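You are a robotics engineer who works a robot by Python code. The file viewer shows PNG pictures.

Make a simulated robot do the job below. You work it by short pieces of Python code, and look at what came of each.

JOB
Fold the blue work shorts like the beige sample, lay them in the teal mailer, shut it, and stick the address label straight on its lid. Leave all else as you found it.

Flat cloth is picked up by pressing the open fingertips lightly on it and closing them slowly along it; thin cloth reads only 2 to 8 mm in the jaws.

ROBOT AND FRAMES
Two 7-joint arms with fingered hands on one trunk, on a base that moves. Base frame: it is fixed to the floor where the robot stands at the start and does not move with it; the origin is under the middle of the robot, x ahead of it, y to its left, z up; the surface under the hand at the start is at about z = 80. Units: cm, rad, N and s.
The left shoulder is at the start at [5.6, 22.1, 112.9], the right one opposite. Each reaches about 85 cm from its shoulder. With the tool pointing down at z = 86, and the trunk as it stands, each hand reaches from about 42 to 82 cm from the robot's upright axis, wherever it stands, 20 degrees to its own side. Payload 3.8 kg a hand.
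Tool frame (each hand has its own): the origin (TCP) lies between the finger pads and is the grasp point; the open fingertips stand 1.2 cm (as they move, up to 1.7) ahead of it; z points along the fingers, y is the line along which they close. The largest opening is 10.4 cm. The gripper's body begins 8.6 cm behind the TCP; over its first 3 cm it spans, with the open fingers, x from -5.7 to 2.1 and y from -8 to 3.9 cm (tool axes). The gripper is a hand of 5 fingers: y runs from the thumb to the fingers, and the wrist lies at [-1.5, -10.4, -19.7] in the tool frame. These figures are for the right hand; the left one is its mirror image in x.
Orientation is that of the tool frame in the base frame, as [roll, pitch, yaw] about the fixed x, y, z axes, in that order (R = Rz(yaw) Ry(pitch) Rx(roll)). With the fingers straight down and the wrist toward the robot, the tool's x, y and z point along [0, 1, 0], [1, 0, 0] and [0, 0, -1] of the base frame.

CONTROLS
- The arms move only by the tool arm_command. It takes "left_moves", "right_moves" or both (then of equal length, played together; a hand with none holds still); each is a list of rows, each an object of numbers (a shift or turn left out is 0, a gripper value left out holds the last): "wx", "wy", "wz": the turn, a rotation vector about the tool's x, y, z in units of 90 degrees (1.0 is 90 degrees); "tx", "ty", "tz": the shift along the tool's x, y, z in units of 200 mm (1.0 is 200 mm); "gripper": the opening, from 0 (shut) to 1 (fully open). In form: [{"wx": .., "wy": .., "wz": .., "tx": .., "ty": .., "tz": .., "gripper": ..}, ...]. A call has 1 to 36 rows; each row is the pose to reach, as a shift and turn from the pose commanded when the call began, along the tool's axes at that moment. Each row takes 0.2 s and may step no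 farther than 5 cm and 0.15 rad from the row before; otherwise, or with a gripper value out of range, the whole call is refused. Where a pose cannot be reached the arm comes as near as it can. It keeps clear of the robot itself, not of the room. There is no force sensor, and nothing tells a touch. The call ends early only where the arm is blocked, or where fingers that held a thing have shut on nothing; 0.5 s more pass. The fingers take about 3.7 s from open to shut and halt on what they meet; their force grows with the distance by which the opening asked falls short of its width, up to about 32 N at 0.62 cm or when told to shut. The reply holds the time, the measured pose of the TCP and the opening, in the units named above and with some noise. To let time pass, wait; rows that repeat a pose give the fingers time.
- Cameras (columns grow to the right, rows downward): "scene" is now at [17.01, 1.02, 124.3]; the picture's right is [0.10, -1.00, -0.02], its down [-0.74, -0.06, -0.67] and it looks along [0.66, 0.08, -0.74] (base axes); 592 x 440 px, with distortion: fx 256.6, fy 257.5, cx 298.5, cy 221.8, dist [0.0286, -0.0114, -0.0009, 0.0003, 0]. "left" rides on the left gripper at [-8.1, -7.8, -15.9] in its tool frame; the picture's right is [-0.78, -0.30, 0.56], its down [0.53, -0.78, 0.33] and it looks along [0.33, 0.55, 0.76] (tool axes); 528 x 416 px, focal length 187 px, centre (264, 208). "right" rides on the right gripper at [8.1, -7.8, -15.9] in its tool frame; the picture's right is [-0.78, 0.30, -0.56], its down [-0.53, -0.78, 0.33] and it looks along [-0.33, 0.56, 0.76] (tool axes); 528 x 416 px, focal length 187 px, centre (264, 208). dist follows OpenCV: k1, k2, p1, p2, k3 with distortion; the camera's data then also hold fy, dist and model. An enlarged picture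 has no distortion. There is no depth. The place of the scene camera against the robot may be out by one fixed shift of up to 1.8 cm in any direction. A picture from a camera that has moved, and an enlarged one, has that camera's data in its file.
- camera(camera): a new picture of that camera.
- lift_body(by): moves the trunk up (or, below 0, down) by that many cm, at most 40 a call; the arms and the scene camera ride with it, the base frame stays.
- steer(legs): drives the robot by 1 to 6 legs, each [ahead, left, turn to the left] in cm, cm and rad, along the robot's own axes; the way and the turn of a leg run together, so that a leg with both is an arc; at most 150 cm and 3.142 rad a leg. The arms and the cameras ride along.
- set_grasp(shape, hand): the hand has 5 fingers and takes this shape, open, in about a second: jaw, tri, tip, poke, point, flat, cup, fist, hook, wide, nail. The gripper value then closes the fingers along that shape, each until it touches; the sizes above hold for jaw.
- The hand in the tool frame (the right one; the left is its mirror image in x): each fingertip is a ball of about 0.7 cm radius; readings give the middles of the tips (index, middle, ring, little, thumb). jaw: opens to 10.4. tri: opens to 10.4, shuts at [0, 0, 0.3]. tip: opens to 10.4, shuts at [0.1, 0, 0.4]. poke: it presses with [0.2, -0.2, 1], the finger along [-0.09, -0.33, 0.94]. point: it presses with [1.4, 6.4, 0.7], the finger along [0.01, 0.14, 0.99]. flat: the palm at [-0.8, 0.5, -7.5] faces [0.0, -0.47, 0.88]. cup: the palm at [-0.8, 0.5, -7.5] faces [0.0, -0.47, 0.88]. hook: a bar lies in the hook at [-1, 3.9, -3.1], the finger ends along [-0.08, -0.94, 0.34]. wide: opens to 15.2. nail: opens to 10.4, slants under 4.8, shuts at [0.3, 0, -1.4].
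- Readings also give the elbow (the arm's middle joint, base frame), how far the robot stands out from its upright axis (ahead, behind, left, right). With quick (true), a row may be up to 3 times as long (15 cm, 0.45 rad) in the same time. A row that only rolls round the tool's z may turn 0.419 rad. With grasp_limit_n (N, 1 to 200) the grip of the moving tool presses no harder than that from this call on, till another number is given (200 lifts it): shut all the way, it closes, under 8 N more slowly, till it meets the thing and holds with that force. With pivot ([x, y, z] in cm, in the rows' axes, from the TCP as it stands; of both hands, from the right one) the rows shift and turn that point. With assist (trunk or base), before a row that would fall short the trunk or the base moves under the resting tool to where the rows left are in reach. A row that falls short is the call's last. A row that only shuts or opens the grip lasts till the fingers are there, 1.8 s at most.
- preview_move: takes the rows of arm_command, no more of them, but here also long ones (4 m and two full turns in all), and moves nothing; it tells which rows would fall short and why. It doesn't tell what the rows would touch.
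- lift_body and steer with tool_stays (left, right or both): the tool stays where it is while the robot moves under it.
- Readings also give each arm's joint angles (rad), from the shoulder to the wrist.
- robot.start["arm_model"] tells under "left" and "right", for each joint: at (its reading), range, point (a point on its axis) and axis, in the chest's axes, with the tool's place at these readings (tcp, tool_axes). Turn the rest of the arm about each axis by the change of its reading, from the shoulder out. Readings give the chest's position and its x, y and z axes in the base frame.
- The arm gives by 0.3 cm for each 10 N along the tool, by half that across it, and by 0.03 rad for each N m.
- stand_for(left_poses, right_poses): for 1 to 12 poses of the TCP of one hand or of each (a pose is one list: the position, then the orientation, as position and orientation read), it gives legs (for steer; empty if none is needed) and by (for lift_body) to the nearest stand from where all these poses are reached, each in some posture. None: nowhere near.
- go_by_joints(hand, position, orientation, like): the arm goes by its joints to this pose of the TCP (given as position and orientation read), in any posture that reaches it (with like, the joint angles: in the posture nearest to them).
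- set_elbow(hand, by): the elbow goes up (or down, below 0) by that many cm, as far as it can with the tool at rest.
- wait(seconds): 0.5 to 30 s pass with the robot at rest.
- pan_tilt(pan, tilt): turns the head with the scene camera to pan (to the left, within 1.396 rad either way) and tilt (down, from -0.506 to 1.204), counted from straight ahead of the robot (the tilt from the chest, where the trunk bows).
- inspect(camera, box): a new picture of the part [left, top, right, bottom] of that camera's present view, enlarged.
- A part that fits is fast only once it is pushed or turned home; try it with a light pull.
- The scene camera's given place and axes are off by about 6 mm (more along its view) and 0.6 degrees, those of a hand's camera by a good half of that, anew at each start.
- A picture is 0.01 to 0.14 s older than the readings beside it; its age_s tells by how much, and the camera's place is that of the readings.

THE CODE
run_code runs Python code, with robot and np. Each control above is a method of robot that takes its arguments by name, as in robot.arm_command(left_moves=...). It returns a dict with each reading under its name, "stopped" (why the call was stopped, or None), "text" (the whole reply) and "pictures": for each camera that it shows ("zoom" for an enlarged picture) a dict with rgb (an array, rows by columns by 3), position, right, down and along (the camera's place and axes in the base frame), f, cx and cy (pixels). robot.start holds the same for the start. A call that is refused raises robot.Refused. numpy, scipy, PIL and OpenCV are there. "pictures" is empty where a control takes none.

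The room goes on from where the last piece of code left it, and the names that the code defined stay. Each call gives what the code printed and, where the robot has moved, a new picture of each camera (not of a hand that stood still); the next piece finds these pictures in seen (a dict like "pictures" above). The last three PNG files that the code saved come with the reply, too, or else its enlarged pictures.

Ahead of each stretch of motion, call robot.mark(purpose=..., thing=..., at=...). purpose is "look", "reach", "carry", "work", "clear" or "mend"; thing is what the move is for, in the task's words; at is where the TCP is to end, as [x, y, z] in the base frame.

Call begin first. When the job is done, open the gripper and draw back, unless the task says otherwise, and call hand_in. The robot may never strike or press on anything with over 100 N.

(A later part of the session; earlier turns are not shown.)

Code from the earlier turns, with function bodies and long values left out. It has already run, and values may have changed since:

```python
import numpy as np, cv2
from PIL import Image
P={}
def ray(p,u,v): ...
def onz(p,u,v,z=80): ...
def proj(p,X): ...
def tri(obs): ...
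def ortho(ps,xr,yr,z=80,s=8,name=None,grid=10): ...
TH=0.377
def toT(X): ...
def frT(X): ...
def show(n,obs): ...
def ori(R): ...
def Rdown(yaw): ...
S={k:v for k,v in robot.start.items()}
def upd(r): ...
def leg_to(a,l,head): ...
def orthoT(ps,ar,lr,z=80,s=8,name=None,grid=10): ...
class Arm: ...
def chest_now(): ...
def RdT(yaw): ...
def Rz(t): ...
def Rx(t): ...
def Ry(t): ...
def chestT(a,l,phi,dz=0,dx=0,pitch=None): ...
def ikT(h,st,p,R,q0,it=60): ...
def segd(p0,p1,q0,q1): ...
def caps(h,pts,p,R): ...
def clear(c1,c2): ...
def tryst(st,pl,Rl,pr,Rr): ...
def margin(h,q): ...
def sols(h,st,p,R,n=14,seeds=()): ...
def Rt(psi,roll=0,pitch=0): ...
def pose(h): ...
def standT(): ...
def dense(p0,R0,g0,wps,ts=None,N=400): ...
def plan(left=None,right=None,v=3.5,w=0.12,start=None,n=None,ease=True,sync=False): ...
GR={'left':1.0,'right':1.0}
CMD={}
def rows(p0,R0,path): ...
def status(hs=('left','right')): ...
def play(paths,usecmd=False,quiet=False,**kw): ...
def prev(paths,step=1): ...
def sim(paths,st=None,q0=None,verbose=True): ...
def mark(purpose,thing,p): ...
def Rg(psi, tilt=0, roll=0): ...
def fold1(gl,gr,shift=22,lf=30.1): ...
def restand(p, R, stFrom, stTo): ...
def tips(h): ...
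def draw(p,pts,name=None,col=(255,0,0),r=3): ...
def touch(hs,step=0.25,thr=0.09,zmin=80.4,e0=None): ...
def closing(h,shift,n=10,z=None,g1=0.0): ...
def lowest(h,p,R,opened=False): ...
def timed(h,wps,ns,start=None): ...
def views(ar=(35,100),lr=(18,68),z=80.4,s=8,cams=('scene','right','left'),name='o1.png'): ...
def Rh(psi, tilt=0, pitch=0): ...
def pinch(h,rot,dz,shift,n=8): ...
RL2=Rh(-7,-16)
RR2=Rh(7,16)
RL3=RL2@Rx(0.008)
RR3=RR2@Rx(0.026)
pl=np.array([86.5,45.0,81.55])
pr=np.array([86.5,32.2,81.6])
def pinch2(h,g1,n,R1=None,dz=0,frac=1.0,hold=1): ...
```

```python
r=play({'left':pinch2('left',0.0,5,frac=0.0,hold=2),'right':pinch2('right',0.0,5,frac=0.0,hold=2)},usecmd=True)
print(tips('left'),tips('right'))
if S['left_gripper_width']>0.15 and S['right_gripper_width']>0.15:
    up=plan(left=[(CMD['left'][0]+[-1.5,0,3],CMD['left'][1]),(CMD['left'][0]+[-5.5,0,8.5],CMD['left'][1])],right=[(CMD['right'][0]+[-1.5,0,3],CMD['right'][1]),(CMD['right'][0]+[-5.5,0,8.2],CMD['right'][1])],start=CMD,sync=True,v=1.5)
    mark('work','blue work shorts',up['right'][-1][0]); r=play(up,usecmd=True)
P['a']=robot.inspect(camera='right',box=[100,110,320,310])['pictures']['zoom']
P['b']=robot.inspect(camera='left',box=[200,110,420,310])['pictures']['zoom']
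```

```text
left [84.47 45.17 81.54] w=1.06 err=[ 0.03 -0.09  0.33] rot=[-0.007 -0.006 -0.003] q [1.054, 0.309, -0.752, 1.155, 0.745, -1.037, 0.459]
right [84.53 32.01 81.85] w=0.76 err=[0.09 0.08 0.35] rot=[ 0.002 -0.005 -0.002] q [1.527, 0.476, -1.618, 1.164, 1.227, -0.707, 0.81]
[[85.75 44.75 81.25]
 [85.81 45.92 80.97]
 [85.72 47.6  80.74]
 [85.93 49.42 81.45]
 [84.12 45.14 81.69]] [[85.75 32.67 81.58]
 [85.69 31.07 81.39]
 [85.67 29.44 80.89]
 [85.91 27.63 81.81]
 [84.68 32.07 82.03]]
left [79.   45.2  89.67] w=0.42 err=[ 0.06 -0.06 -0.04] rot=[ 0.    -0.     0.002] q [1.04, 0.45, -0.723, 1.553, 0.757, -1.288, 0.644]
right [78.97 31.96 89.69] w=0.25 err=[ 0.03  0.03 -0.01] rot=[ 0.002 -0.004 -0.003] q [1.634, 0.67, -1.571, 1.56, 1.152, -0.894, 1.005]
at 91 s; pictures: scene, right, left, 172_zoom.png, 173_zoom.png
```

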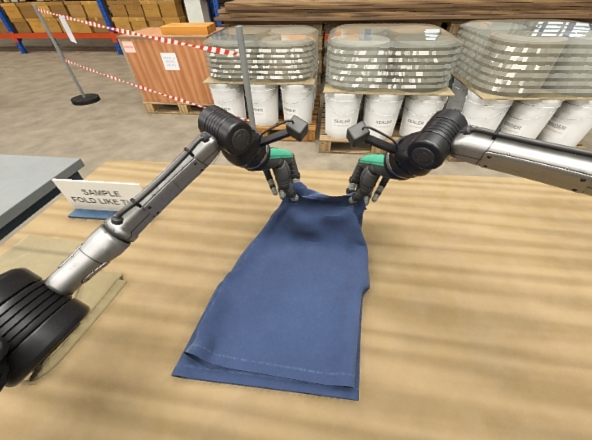

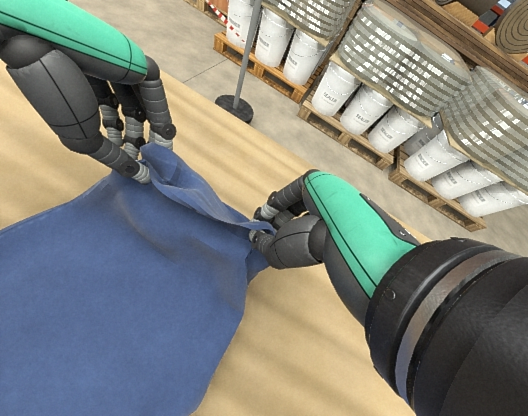

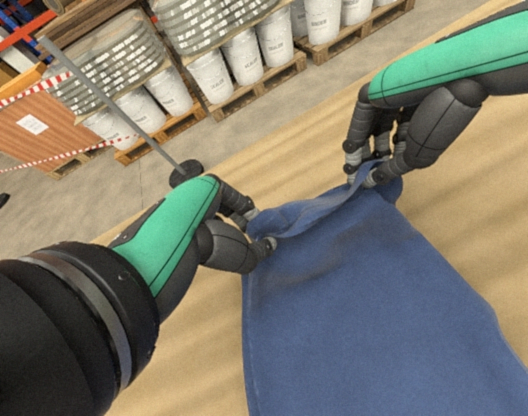

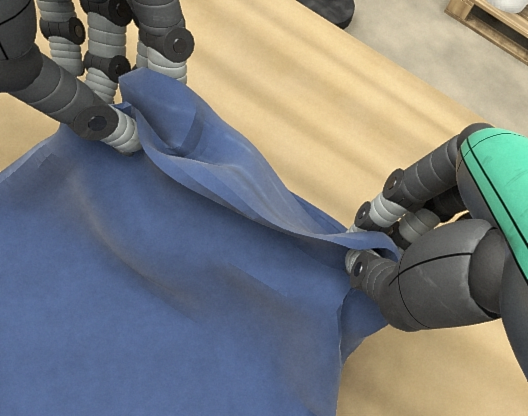

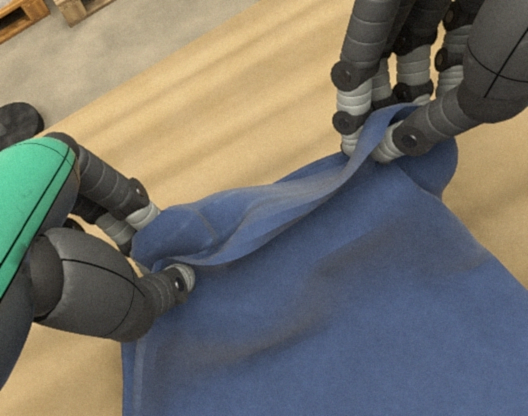

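```python
def both(a,z,pitch,ll=45.2,lr=32.0): return ([a,ll,z],Rh(-7,-16,pitch)),([a,lr,z],Rh(7,16,pitch))
w1=both(73.8,96.8,0)
up=plan(left=[w1[0]],right=[w1[1]],start=CMD,v=1.8)
q,_=sim(up)
cur=standT(); BACK=21; st3=(cur[0]-BACK,cur[1],cur[2])
s2={h:(up[h][-1][0]-[BACK,0,0],up[h][-1][1]) for h in up}
for pitch in (15,25,35):
    w2=both(47.5,90,pitch*0.55); w3=both(42.8,83.6,pitch)
    dn=plan(left=[w2[0],w3[0]],right=[w2[1],w3[1]],start=s2,sync=True,v=1.8)
    sim(dn,st3,q)
    tp={h:up[h]+[(*restand(p,R,st3,cur),g) for p,R,g in dn[h]] for h in up}
    r=robot.preview_move(**{h+'_moves':rows(*CMD[h],tp[h]) for h in tp}); print(len(tp['left']),r['text'].split('left fingertips')[0])
```

```text
worst {'left': 0.01, 'right': 0.01} margin {'left': 0.52, 'right': 0.7} clear 2.3 elbow z {'left': 98, 'right': 111} {'left': [1.08, 0.51, -0.67, 1.8, 0.81, -1.49, 0.76], 'right': [1.75, 0.79, -1.52, 1.81, 1.19, -1.05, 1.11]}
worst {'left': 0.02, 'right': 0.0} margin {'left': 0.26, 'right': 0.26} clear 2.3 elbow z {'left': 93, 'right': 106} {'left': [0.49, 0.79, -0.75, 2.25, 0.26, -1.07, 1.0], 'right': [1.4, 0.97, -1.7, 2.26, 0.23, -0.99, 1.66]}
19 every row is in reach

worst {'left': 0.0, 'right': 0.0} margin {'left': 0.23, 'right': 0.23} clear 2.3 elbow z {'left': 92, 'right': 105} {'left': [0.37, 0.8, -0.75, 2.28, -0.01, -0.92, 1.07], 'right': [1.31, 0.98, -1.73, 2.29, -0.1, -1.02, 1.77]}
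19 every row is in reach

worst {'left': 0.0, 'right': 0.0} margin {'left': 0.23, 'right': 0.23} clear 2.3 elbow z {'left': 91, 'right': 103} {'left': [0.23, 0.78, -0.72, 2.28, -0.33, -0.78, 1.17], 'right': [1.22, 0.97, -1.76, 2.28, -0.42, -1.07, 1.86]}
19 every row is in reach
at 91 s; pictures: scene
```

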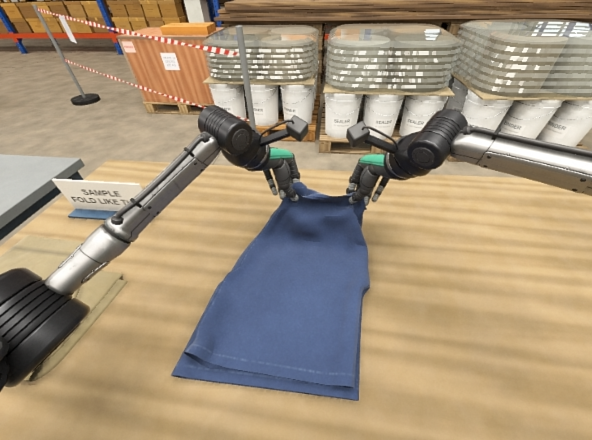

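```python
mark('work','blue work shorts',[73.8,32,96.8]); r=play(up,usecmd=True)
P['a']=robot.inspect(camera='right',box=[100,110,360,350])['pictures']['zoom']
P['b']=robot.inspect(camera='left',box=[170,110,430,350])['pictures']['zoom']
P['c']=robot.inspect(camera='scene',box=[220,140,420,290])['pictures']['zoom']
```

```text
left [73.77 45.14 96.75] w=0.42 err=[-0.03 -0.06 -0.05] rot=[-0.002 -0.001  0.002] q [1.061, 0.518, -0.66, 1.815, 0.803, -1.491, 0.766]
right [73.84 31.99 96.79] w=0.25 err=[ 0.04 -0.01 -0.01] rot=[ 0.002 -0.001 -0.   ] q [1.744, 0.789, -1.52, 1.817, 1.185, -1.047, 1.11]
at 94 s; pictures: scene, right, left, 180_zoom.png, 181_zoom.png, 182_zoom.png
```

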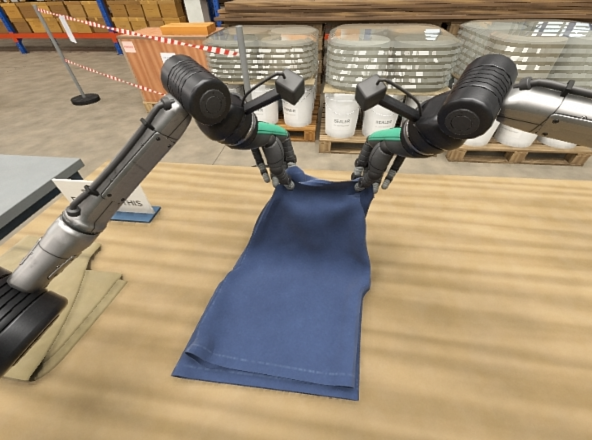

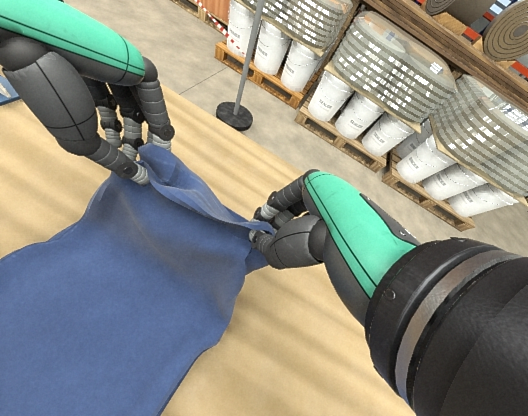

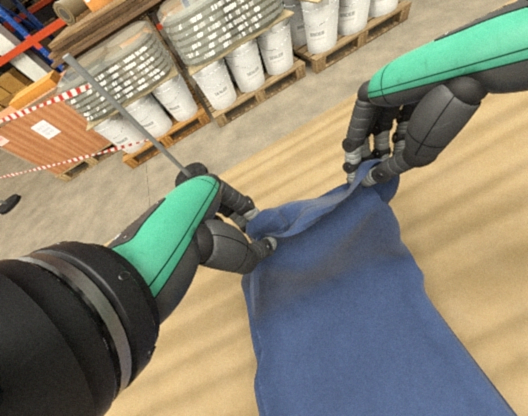

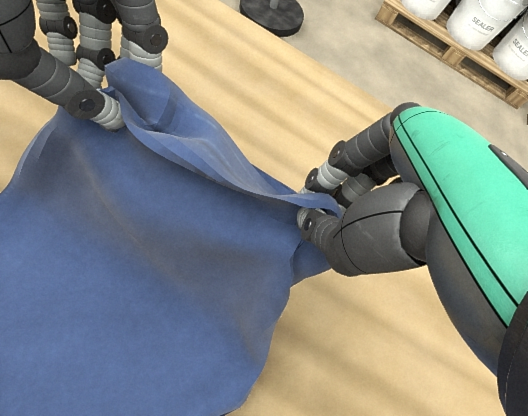

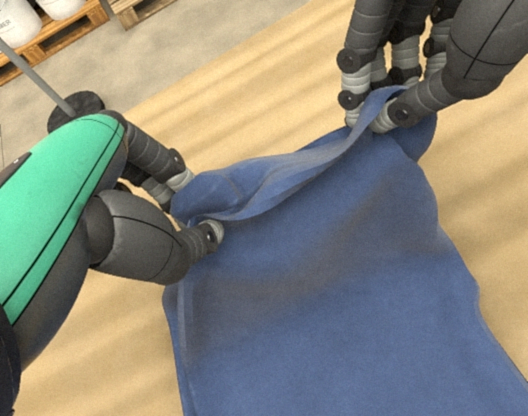

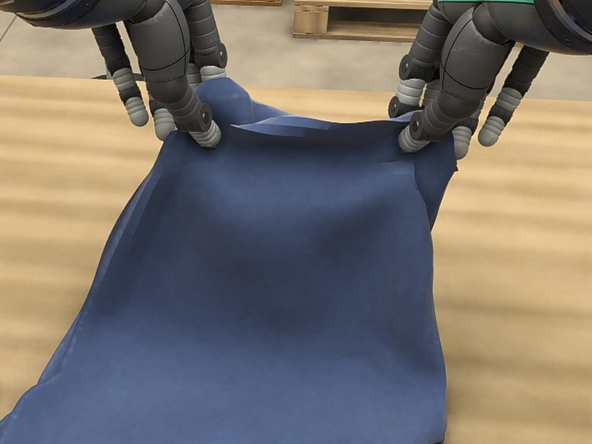

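```python
mark('work','blue work shorts',[52.8,32,96.8])
r=upd(robot.steer(legs=[leg_to(st3[0],st3[1],TH+st3[2])])); CMD.clear(); print(r['stopped'],standT()); status()
ps=views(ar=(30,80),lr=(22,66),s=9,z=80.3)
```

```text
None (np.float64(-4.426358842454118), np.float64(37.41717583407155), 0.013000000000000012)
left [52.75 45.28 96.93] w=0.42 q [1.063, 0.518, -0.66, 1.813, 0.803, -1.492, 0.766]
right [52.83 32.11 96.93] w=0.25 q [1.744, 0.791, -1.52, 1.817, 1.185, -1.047, 1.11]
at 96 s; pictures: scene, right, left, o1.png
```

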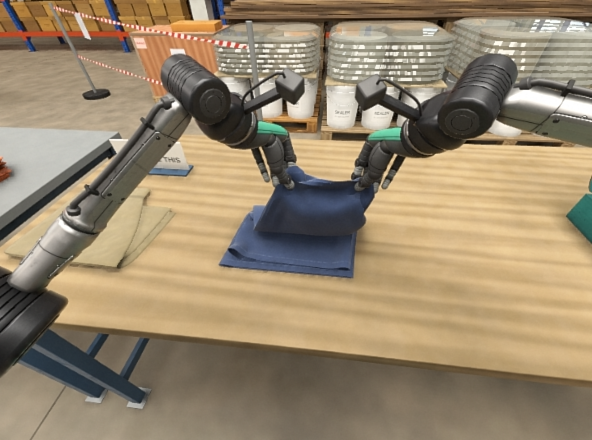

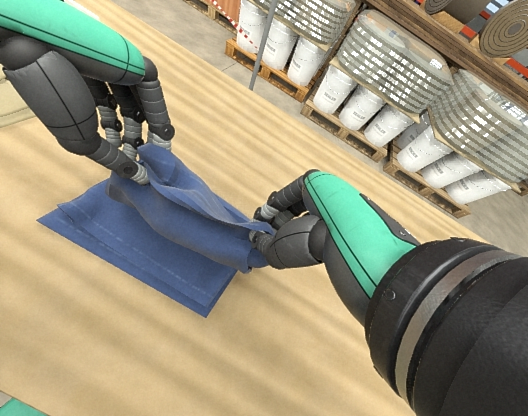

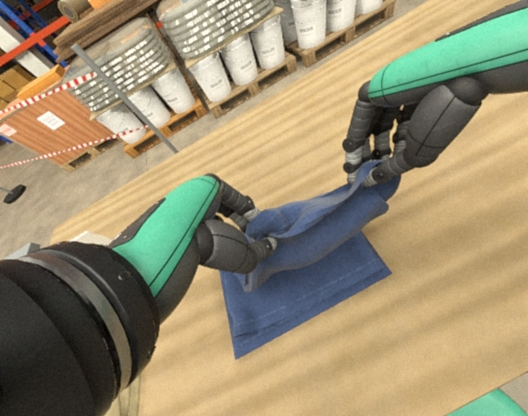

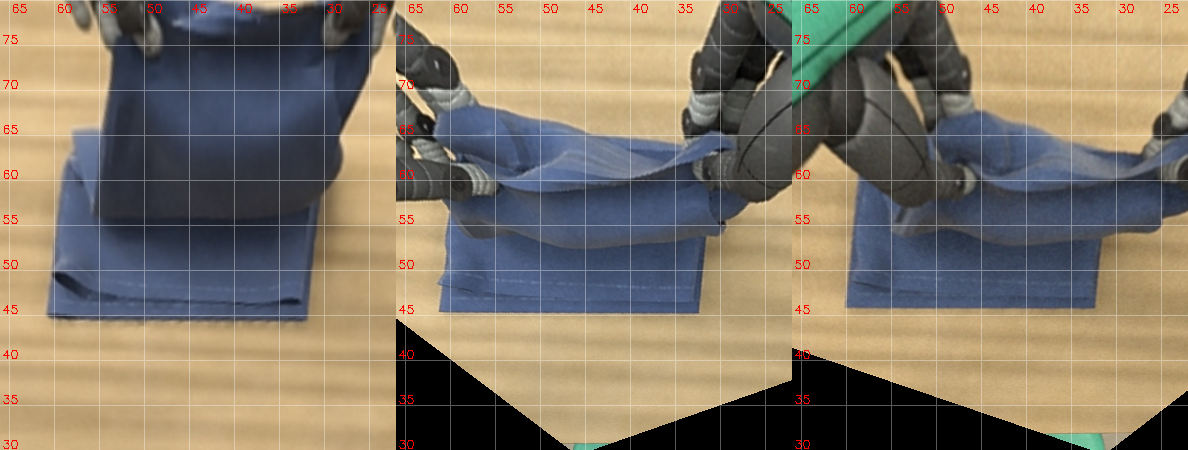

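```python
w2=both(47.6,90.2,14,45.3,32.1); w3=both(43.2,83.8,27,45.3,32.1)
dn=plan(left=[w2[0],w3[0]],right=[w2[1],w3[1]],sync=True,v=1.6)
print(lowest('left',*w3[0]))
mark('work','blue work shorts',w3[1][0]); r=play(dn)
ps=views(ar=(30,80),lr=(22,66),s=9,z=80.8)
```

```text
{'cam': 92.5, 'wrist': 91.0, 'thumbbase': 86.9, 'thumbmid': 84.3, 'knuckle': 90.6, 'little': 87.0, 'body': 87.2}
left [43.29 45.25 83.67] w=0.42 err=[ 0.09 -0.05 -0.13] rot=[ 0.001  0.004 -0.006] q [0.339, 0.799, -0.735, 2.281, -0.059, -0.894, 1.077]
right [43.29 32.12 83.7 ] w=0.25 err=[ 0.09  0.02 -0.1 ] rot=[0.002 0.002 0.006] q [1.269, 0.983, -1.709, 2.281, -0.157, -1.018, 1.77]
at 99 s; pictures: scene, right, left, o1.png
```

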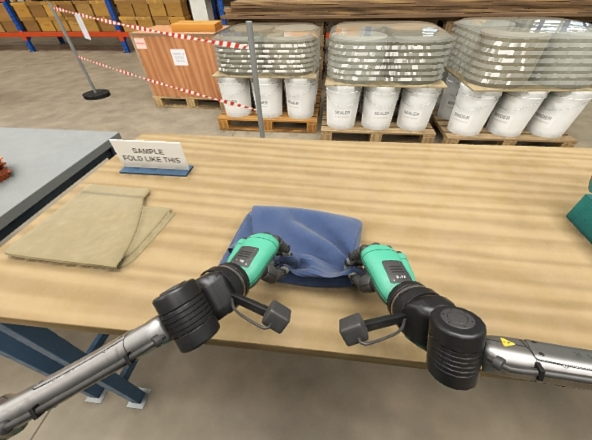

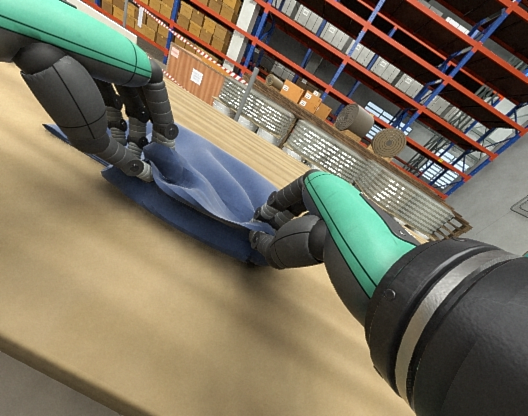

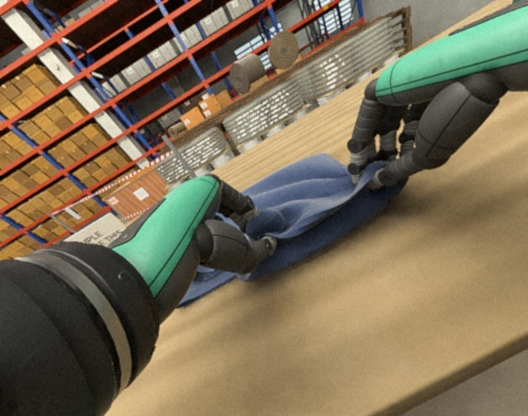

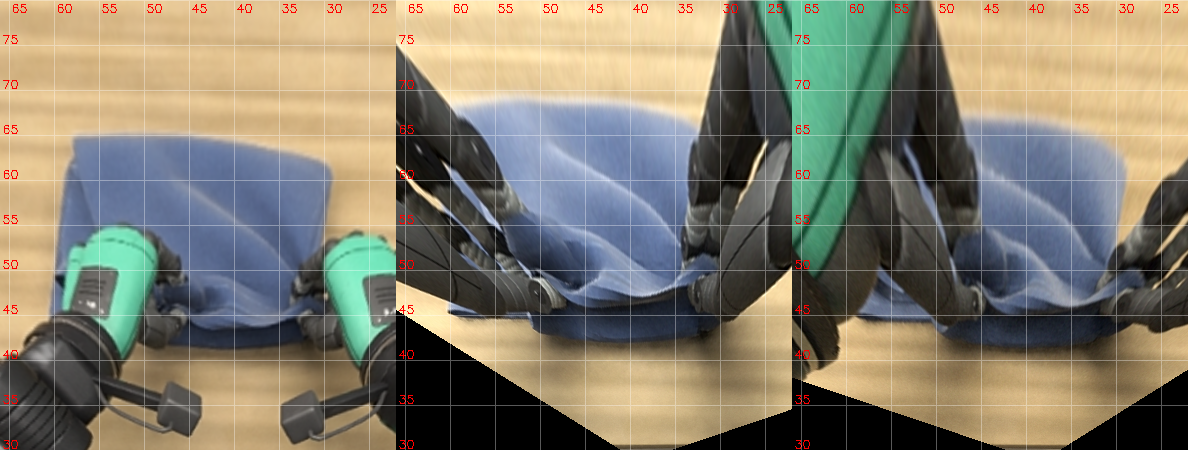

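```python
Image.fromarray(robot.inspect(camera='scene',box=[215,190,395,325])['pictures']['zoom']['rgb']).save('o2.png')
b1=both(42.6,84.0,24,45.3,32.1); b2=both(38.5,83.2,8,45.3,32.1); b3=both(33,83.0,-3,45.3,32.1); b4=both(33,88,-5,46.5,31)
wl=[(*b1[0],0.28),(*b2[0],0.3),(*b3[0],0.3),(*b4[0],0.3)]; wr=[(*b1[1],0.28),(*b2[1],0.3),(*b3[1],0.3),(*b4[1],0.3)]
sw={'left':timed('left',wl,[5,4,4,3]),'right':timed('right',wr,[5,4,4,3])}
sim(sw); r=robot.preview_move(**{h+'_moves':rows(*CMD[h],sw[h]) for h in sw}); print(r['text'].split('left fingertips')[0])
```

```text
worst {'left': 0.33, 'right': 0.24} margin {'left': 0.03, 'right': 0.03} clear 2.3 elbow z {'left': 92, 'right': 104} {'left': [0.54, 0.87, -0.6, 2.48, 0.73, -1.47, 1.06], 'right': [1.52, 1.09, -1.58, 2.48, 0.84, -1.16, 1.52]}
every row is in reach
at 99 s; pictures: scene, o2.png
```

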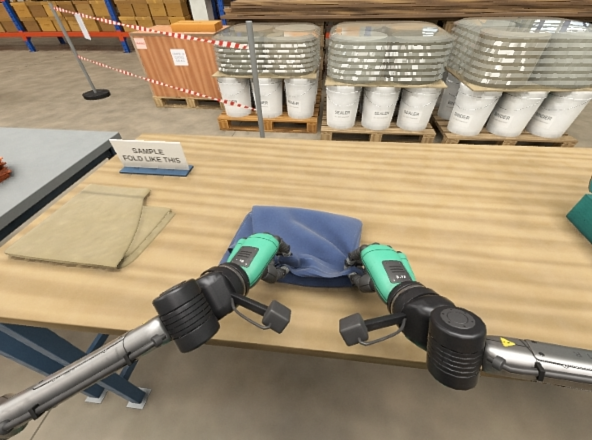

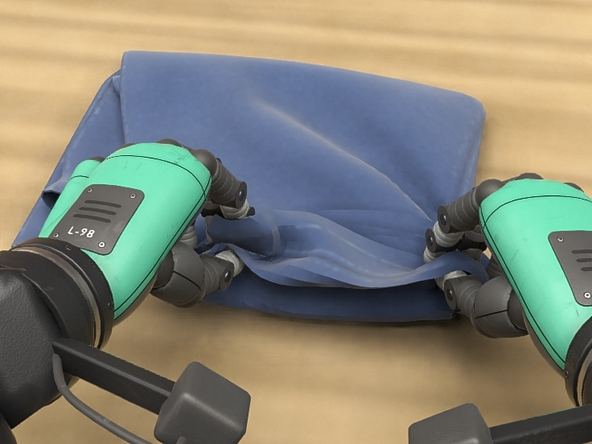

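```python
def both2(a,z,pitch,psi,ll=45.3,lr=32.1,tilt=16): return ([a,ll,z],Rh(-psi,-tilt,pitch)),([a,lr,z],Rh(psi,tilt,pitch))
bs=[both2(43.2,83.8,22,7),both2(42.4,83.2,8,8),both2(39.8,82.5,0,11),both2(33.5,82.3,-5,18),both2(33.5,87,-5,22,47,30.5)]
wl=[(*b[0],0.3) for b in bs]; wr=[(*b[1],0.3) for b in bs]; ns=[6,3,3,5,3]
sw={'left':timed('left',wl,ns),'right':timed('right',wr,ns)}
sim(sw); r=robot.preview_move(**{h+'_moves':rows(*CMD[h],sw[h]) for h in sw}); print(r['text'].split('left fingertips')[0])
if 'short' not in r['text']:
    mark('clear','blue work shorts',bs[-1][1][0]); r=play(sw,usecmd=True)
    ps=views(ar=(30,80),lr=(22,66),s=9,z=80.8)
    Image.fromarray(robot.inspect(camera='scene',box=[205,195,385,330])['pictures']['zoom']['rgb']).save('o2.png')
```

```text
worst {'left': 0.02, 'right': 0.01} margin {'left': 0.12, 'right': 0.11} clear 2.3 elbow z {'left': 92, 'right': 104} {'left': [0.57, 1.0, -0.62, 2.4, 0.97, -1.24, 0.77], 'right': [1.6, 1.16, -1.69, 2.4, 1.01, -0.9, 1.14]}
every row is in reach

left [33.64 47.05 86.95] w=2.96 err=[ 0.14  0.05 -0.05] rot=[ 0.001 -0.001 -0.   ] q [0.562, 0.984, -0.614, 2.398, 0.958, -1.248, 0.77]
right [33.57 30.54 86.98] w=3.1 err=[ 0.07  0.04 -0.02] rot=[-0.003 -0.    -0.003] q [1.59, 1.166, -1.682, 2.409, 1.007, -0.902, 1.143]
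at 104 s; pictures: scene, right, left, o1.png, o2.png
```

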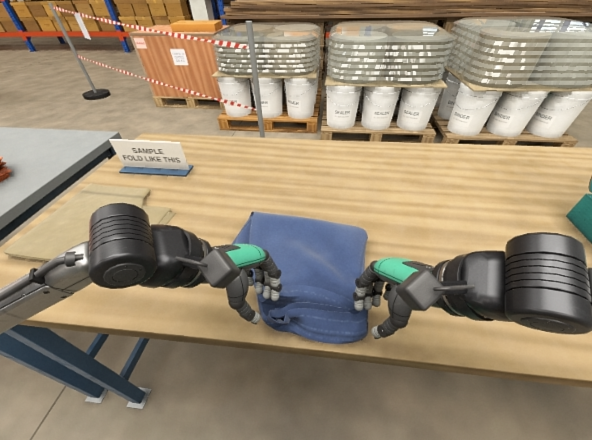

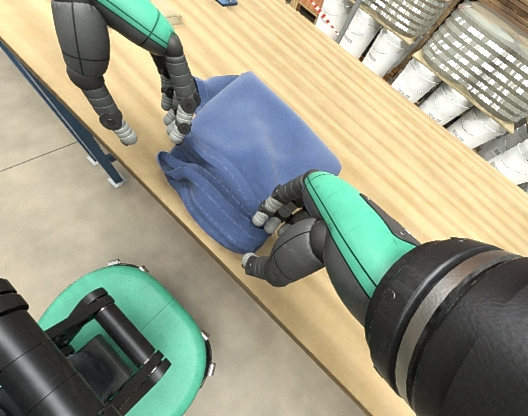

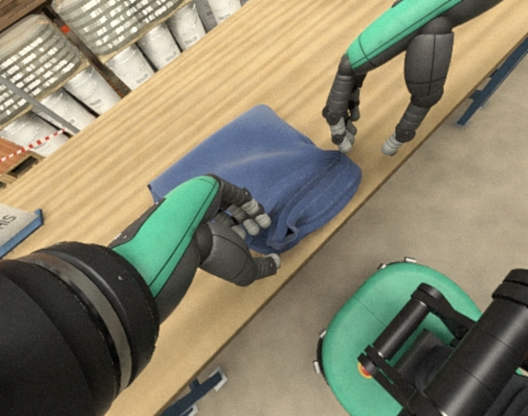

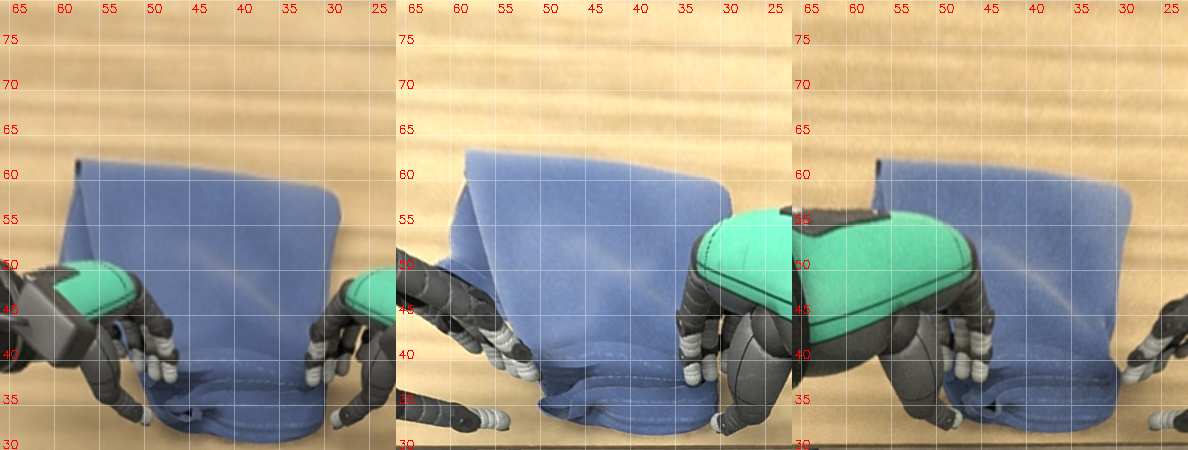

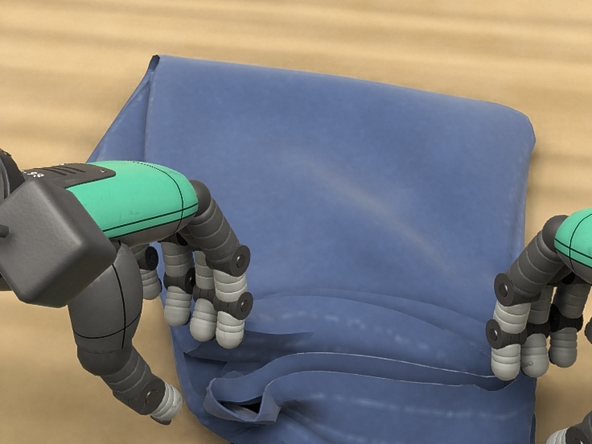

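```python
P['a']=robot.inspect(camera='right',box=[140,110,300,270])['pictures']['zoom']
P['b']=robot.inspect(camera='left',box=[230,130,380,270])['pictures']['zoom']
P['c']=robot.inspect(camera='scene',box=[250,265,380,362])['pictures']['zoom']
```

```text
at 104 s; pictures: 204_zoom.png, 205_zoom.png, 206_zoom.png
```

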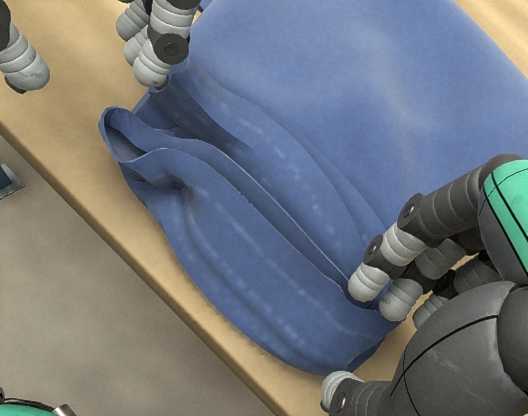

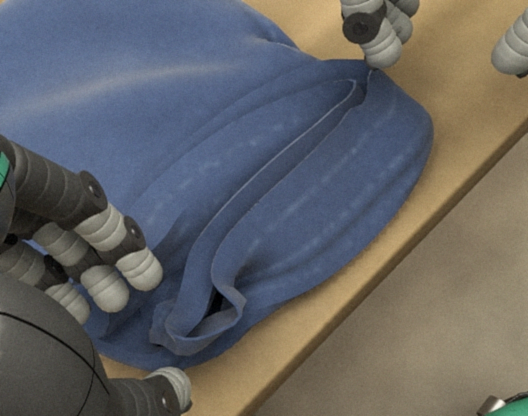

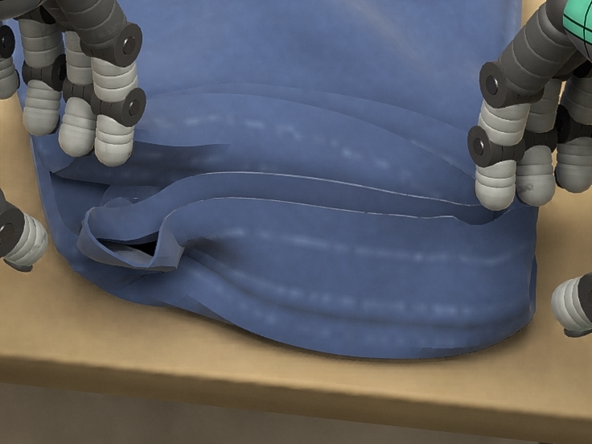

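```python
for psi,tilt in [(7,16),(11,14),(15,12)]:
    b=both2(35.2,81.7,7,psi,45.0,32.6,tilt); b0=both2(35.2,85.5,7,psi,45.0,32.6,tilt)
    pp={'left':timed('left',[(*b0[0],0.84),(*b[0],0.84)],[9,5]),'right':timed('right',[(*b0[1],0.84),(*b[1],0.84)],[9,5])}
    sim(pp); r=robot.preview_move(**{h+'_moves':rows(*CMD[h],pp[h]) for h in pp}); print(r['text'].split('left fingertips')[0])
    T=np.array([[0.6,5.0,0.42],[-1.1,5.0,0.4],[-2.75,5.1,0.02],[0,-5.07,0.25]]); print(np.round(T@b[1][1].T+b[1][0],2))
# bench edge
for p_,pts in((ps[1],[(100,152),(240,283),(340,378)]),(ps[2],[(130,393),(300,264),(440,145)])):
    print([toT(onz(p_,u,v,80)) for u,v in pts])
a=orthoT(ps[1],(22,50),(22,56),z=80.0,s=14,grid=2);b=orthoT(ps[2],(22,50),(22,56),z=80.0,s=14,grid=2)
Image.fromarray(np.hstack([a,b])).save('o1.png')
```

```text
worst {'left': 0.06, 'right': 0.02} margin {'left': 0.03, 'right': 0.04} clear 1.5 elbow z {'left': 94, 'right': 106} {'left': [0.38, 0.89, -0.77, 2.42, 0.27, -1.16, 1.1], 'right': [1.37, 0.99, -1.76, 2.41, 0.27, -1.1, 1.71]}
every row is in reach

[[40.07 33.9  82.06]
 [40.32 32.27 81.64]
 [40.64 30.6  81.58]
 [30.23 32.05 80.85]]
worst {'left': 0.02, 'right': 0.02} margin {'left': 0.04, 'right': 0.05} clear 1.5 elbow z {'left': 94, 'right': 106} {'left': [0.41, 0.89, -0.79, 2.42, 0.32, -1.16, 1.02], 'right': [1.39, 0.99, -1.77, 2.41, 0.31, -1.08, 1.62]}
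every row is in reach

[[39.97 34.23 82.02]
 [40.34 32.6  81.67]
 [40.76 30.96 81.69]
 [30.28 31.69 80.85]]
worst {'left': 0.02, 'right': 0.02} margin {'left': 0.05, 'right': 0.06} clear 1.5 elbow z {'left': 94, 'right': 107} {'left': [0.44, 0.9, -0.8, 2.41, 0.35, -1.16, 0.94], 'right': [1.41, 0.99, -1.77, 2.4, 0.34, -1.06, 1.54]}
every row is in reach

[[39.86 34.55 81.98]
 [40.32 32.94 81.7 ]
 [40.85 31.33 81.8 ]
 [30.36 31.34 80.86]]
[array([29.38, 54.98, 80.  ]), array([30.45, 28.97, 80.  ]), array([31.01, 12.79, 80.  ])]
[array([34.57, 71.78, 80.  ]), array([30.98, 45.82, 80.  ]), array([28.87, 20.81, 80.  ])]
at 104 s; pictures: scene, o1.png
```

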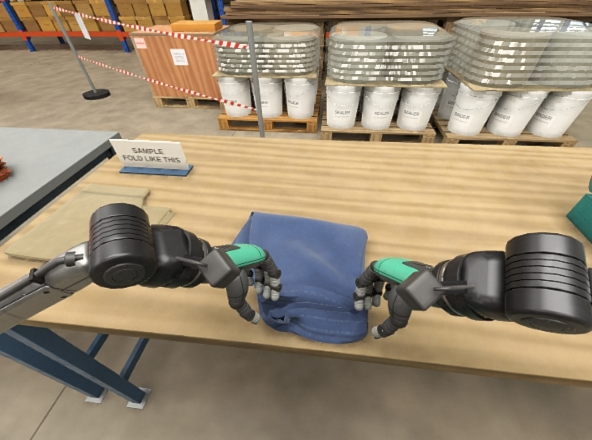

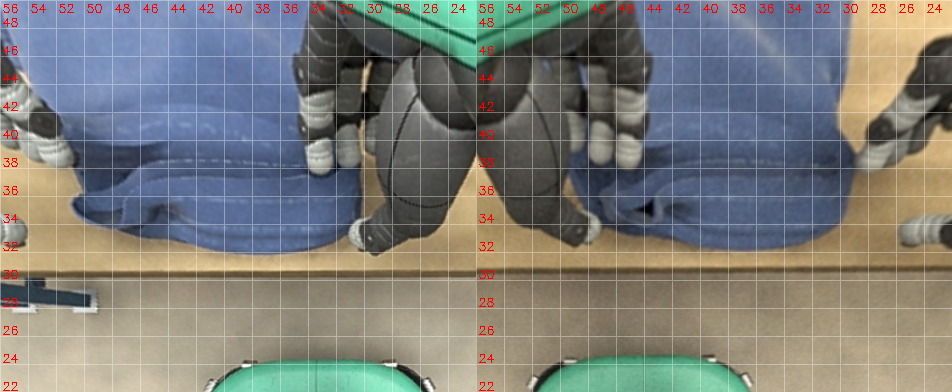

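```python
bl=([35.9,45.7,81.75],Rh(-9,-14,7)); br=([35.9,33.6,81.9],Rh(9,14,7))
pp={'left':timed('left',[(np.array(bl[0])+[-0.3,0.2,3.8],bl[1],0.84),(*bl,0.84)],[10,6]),'right':timed('right',[(np.array(br[0])+[-0.3,-0.3,3.8],br[1],0.84),(*br,0.84)],[10,6])}
mark('mend','blue work shorts',br[0]); r=play(pp,usecmd=True)
print(tips('left'),tips('right'))
```

```text
left [36.08 45.73 81.72] w=8.99 err=[ 0.18  0.03 -0.03] rot=[-0.004 -0.003  0.001] q [0.396, 0.887, -0.768, 2.403, 0.3, -1.162, 1.044]
right [36.09 33.64 81.86] w=8.89 err=[ 0.19  0.04 -0.04] rot=[-0.003 -0.     0.   ] q [1.414, 0.937, -1.78, 2.379, 0.311, -1.121, 1.676]
[[41.02 44.18 82.11]
 [41.36 45.87 81.68]
 [41.53 47.59 81.66]
 [41.74 49.45 82.91]
 [31.   46.45 80.78]] [[40.98 35.09 82.23]
 [41.2  33.5  81.84]
 [41.55 31.84 81.92]
 [41.75 29.96 83.07]
 [31.   32.89 80.94]]
at 107 s; pictures: scene, right, left
```

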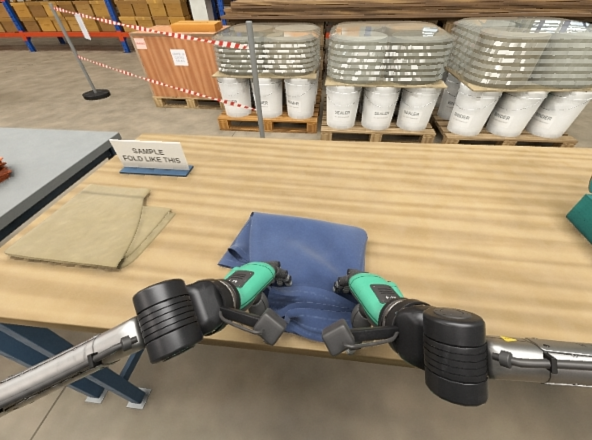

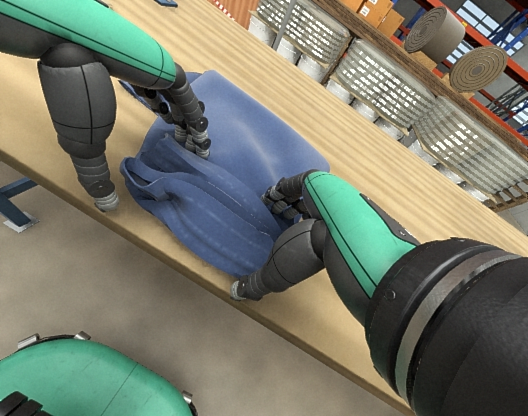

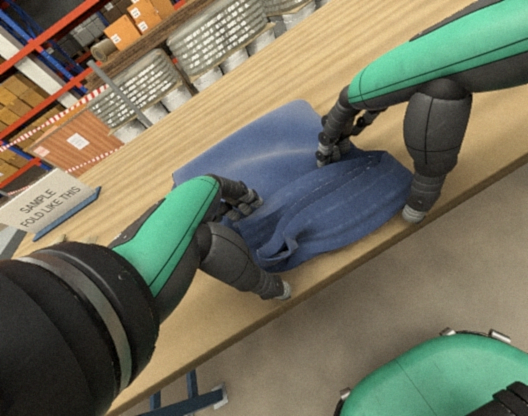

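```python
mark('mend','blue work shorts',[34.8,33.5,81.7])
r=play({'left':pinch2('left',0.42,9,Rh(-9,-14,5.5),-0.13,frac=0.6),'right':pinch2('right',0.42,9,Rh(9,14,5.5),-0.15,frac=0.6)},usecmd=True)
print(tips('left'),tips('right'))
P['a']=robot.inspect(camera='right',box=[100,110,320,310])['pictures']['zoom']
P['b']=robot.inspect(camera='left',box=[200,110,420,310])['pictures']['zoom']
```

```text
left [34.77 45.9  81.57] w=2.74 err=[ 0.16 -0.   -0.05] rot=[ 0.002 -0.002  0.001] q [0.379, 0.904, -0.764, 2.431, 0.311, -1.185, 1.052]
right [34.77 33.41 81.72] w=4.26 err=[ 0.15  0.01 -0.03] rot=[ 0.003  0.001 -0.001] q [1.401, 0.958, -1.78, 2.41, 0.323, -1.127, 1.677]
[[36.2  45.06 81.69]
 [36.71 46.66 81.3 ]
 [37.21 48.25 81.11]
 [37.51 49.97 82.03]
 [34.18 45.8  81.79]] [[37.54 34.52 81.7 ]
 [37.78 32.83 81.31]
 [38.22 31.24 81.35]
 [38.48 29.45 82.16]
 [31.87 33.09 81.11]]
at 110 s; pictures: scene, right, left, 214_zoom.png, 215_zoom.png
```

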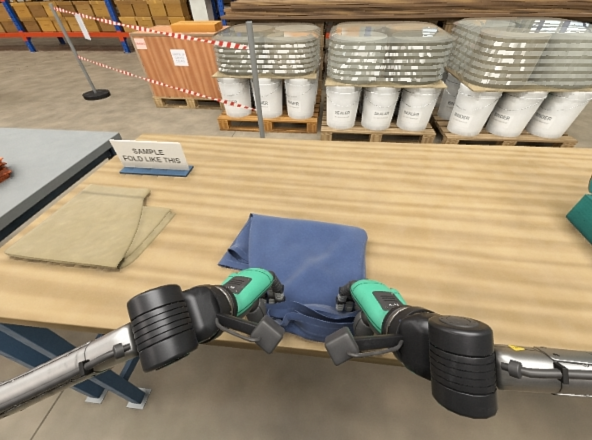

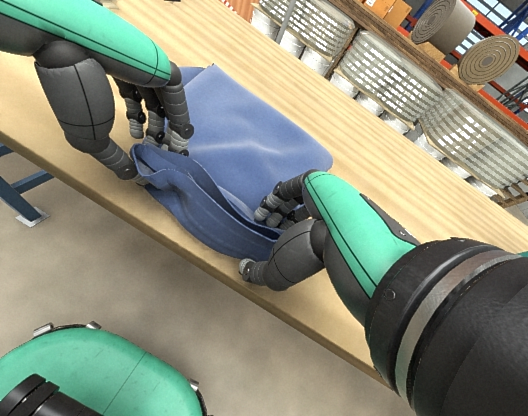

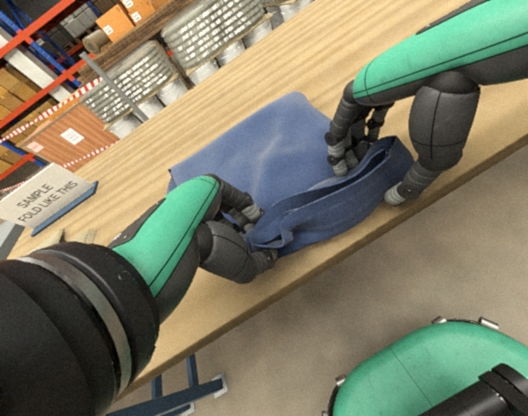

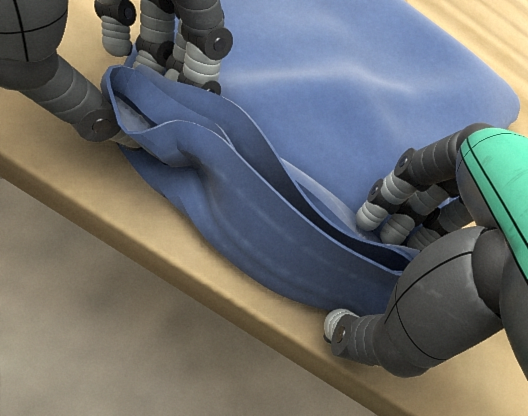

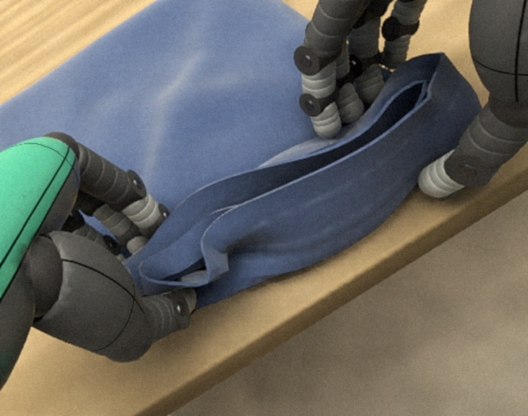

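```python
r=play({'left':pinch2('left',0.0,8,frac=0.0,hold=2),'right':pinch2('right',0.0,8,frac=0.0,hold=2)},usecmd=True)
print(tips('left'),tips('right'))
if S['left_gripper_width']>0.15 and S['right_gripper_width']>0.15:
    up=plan(left=[([36.5,45.9,84.5],Rh(-9,-14,6)),([41.5,45.9,90.5],Rh(-9,-14,6))],right=[([36.5,33.4,84.6],Rh(9,14,6)),([41.5,33.4,90.5],Rh(9,14,6))],start=CMD,sync=True,v=1.6)
    mark('mend','blue work shorts',up['right'][-1][0]); r=play(up,usecmd=True)
P['a']=robot.inspect(camera='right',box=[100,110,320,310])['pictures']['zoom']
P['b']=robot.inspect(camera='left',box=[200,110,420,310])['pictures']['zoom']
P['c']=robot.inspect(camera='scene',box=[205,195,385,330])['pictures']['zoom']
```

```text
left [34.76 45.92 81.6 ] w=1.12 err=[ 0.15  0.01 -0.02] rot=[ 0.002 -0.002  0.001] q [0.379, 0.904, -0.764, 2.431, 0.312, -1.187, 1.052]
right [34.79 33.46 81.84] w=0.93 err=[0.18 0.07 0.09] rot=[ 0.003 -0.001  0.001] q [1.403, 0.958, -1.778, 2.41, 0.325, -1.124, 1.676]
[[35.89 44.54 81.62]
 [36.37 46.65 81.22]
 [36.21 48.43 81.  ]
 [36.51 50.16 81.97]
 [34.39 45.64 81.77]] [[36.17 33.97 81.59]
 [36.37 32.6  81.37]
 [36.07 30.93 81.23]
 [36.41 29.39 82.12]
 [34.62 33.31 81.82]]
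left [41.72 45.95 90.41] w=0.4 err=[ 0.22  0.05 -0.09] rot=[-0.004  0.001 -0.003] q [0.698, 0.782, -0.674, 2.313, 0.616, -1.372, 0.929]
right [41.62 33.43 90.36] w=0.61 err=[ 0.12  0.03 -0.14] rot=[-0.003  0.     0.   ] q [1.616, 0.935, -1.625, 2.295, 0.724, -1.108, 1.477]
at 118 s; pictures: scene, right, left, 219_zoom.png, 220_zoom.png, 221_zoom.png
```

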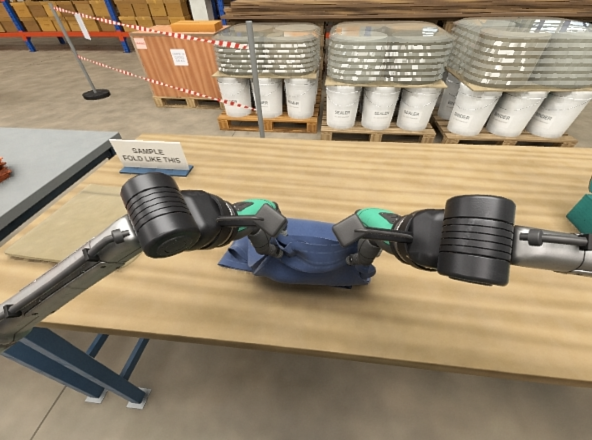

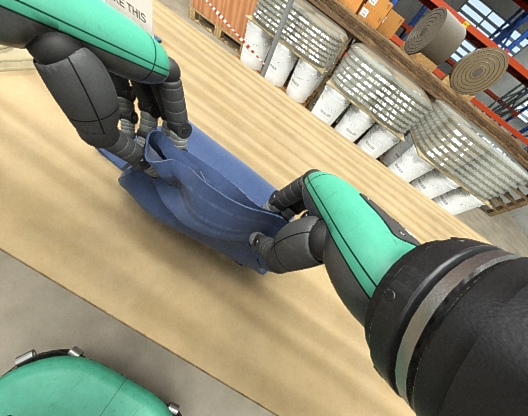

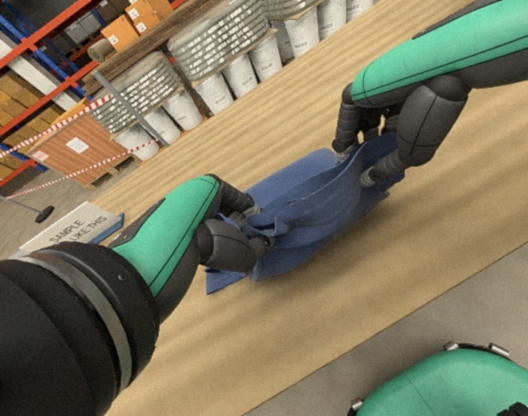

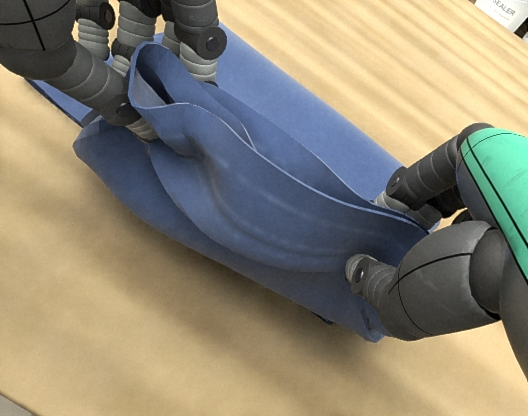

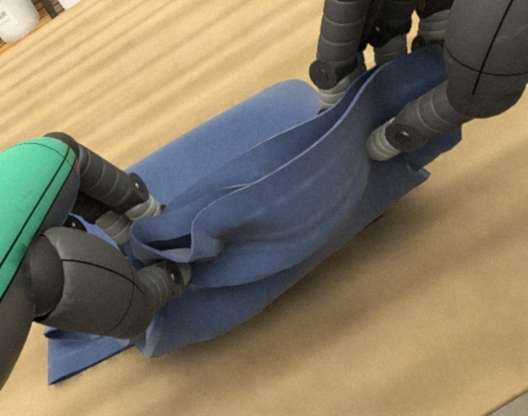

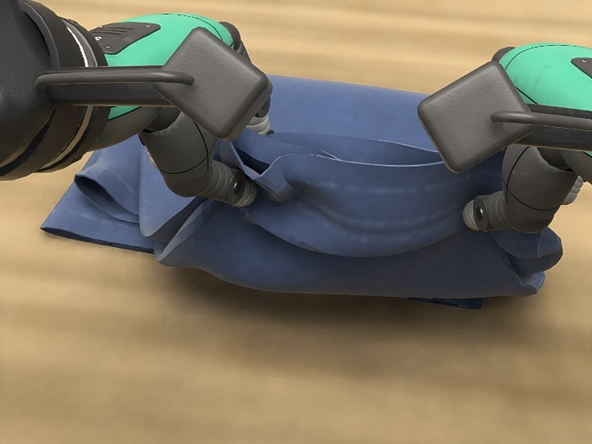

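```python
up=plan(left=[([53,45.6,98.5],Rh(-9,-14,3)),([66.5,45.4,103.6],Rh(-9,-14,0))],right=[([53,32.9,98.5],Rh(9,14,3)),([66.5,32.6,103.6],Rh(9,14,0))],start=CMD,sync=True,v=2.2)
sim(up); r=robot.preview_move(**{h+'_moves':rows(*CMD[h],up[h]) for h in up}); print(r['text'].split('left fingertips')[0])
if 'short' not in r['text']:
    mark('mend','blue work shorts',up['right'][-1][0]); r=play(up,usecmd=True)
    ps=views(ar=(35,85),lr=(22,66),s=9,z=80.4)
    Image.fromarray(robot.inspect(camera='scene',box=[190,110,420,290])['pictures']['zoom']['rgb']).save('o2.png')
```

```text
worst {'left': 0.0, 'right': 0.0} margin {'left': 0.22, 'right': 0.24} clear 1.0 elbow z {'left': 95, 'right': 111} {'left': [1.51, 0.21, -0.7, 0.97, 0.86, -1.37, 0.38], 'right': [1.83, 0.36, -1.43, 0.98, 1.43, -1.09, 0.58]}
every row is in reach

left [ 66.65  45.4  103.45] w=0.38 err=[ 0.15  0.   -0.15] rot=[ 0.003 -0.001 -0.004] q [1.501, 0.209, -0.691, 0.977, 0.846, -1.379, 0.38]
right [ 66.66  32.67 103.44] w=0.61 err=[ 0.16  0.07 -0.16] rot=[-0.002  0.001 -0.001] q [1.833, 0.372, -1.443, 0.993, 1.438, -1.087, 0.583]
at 122 s; pictures: scene, right, left, o1.png, o2.png
```

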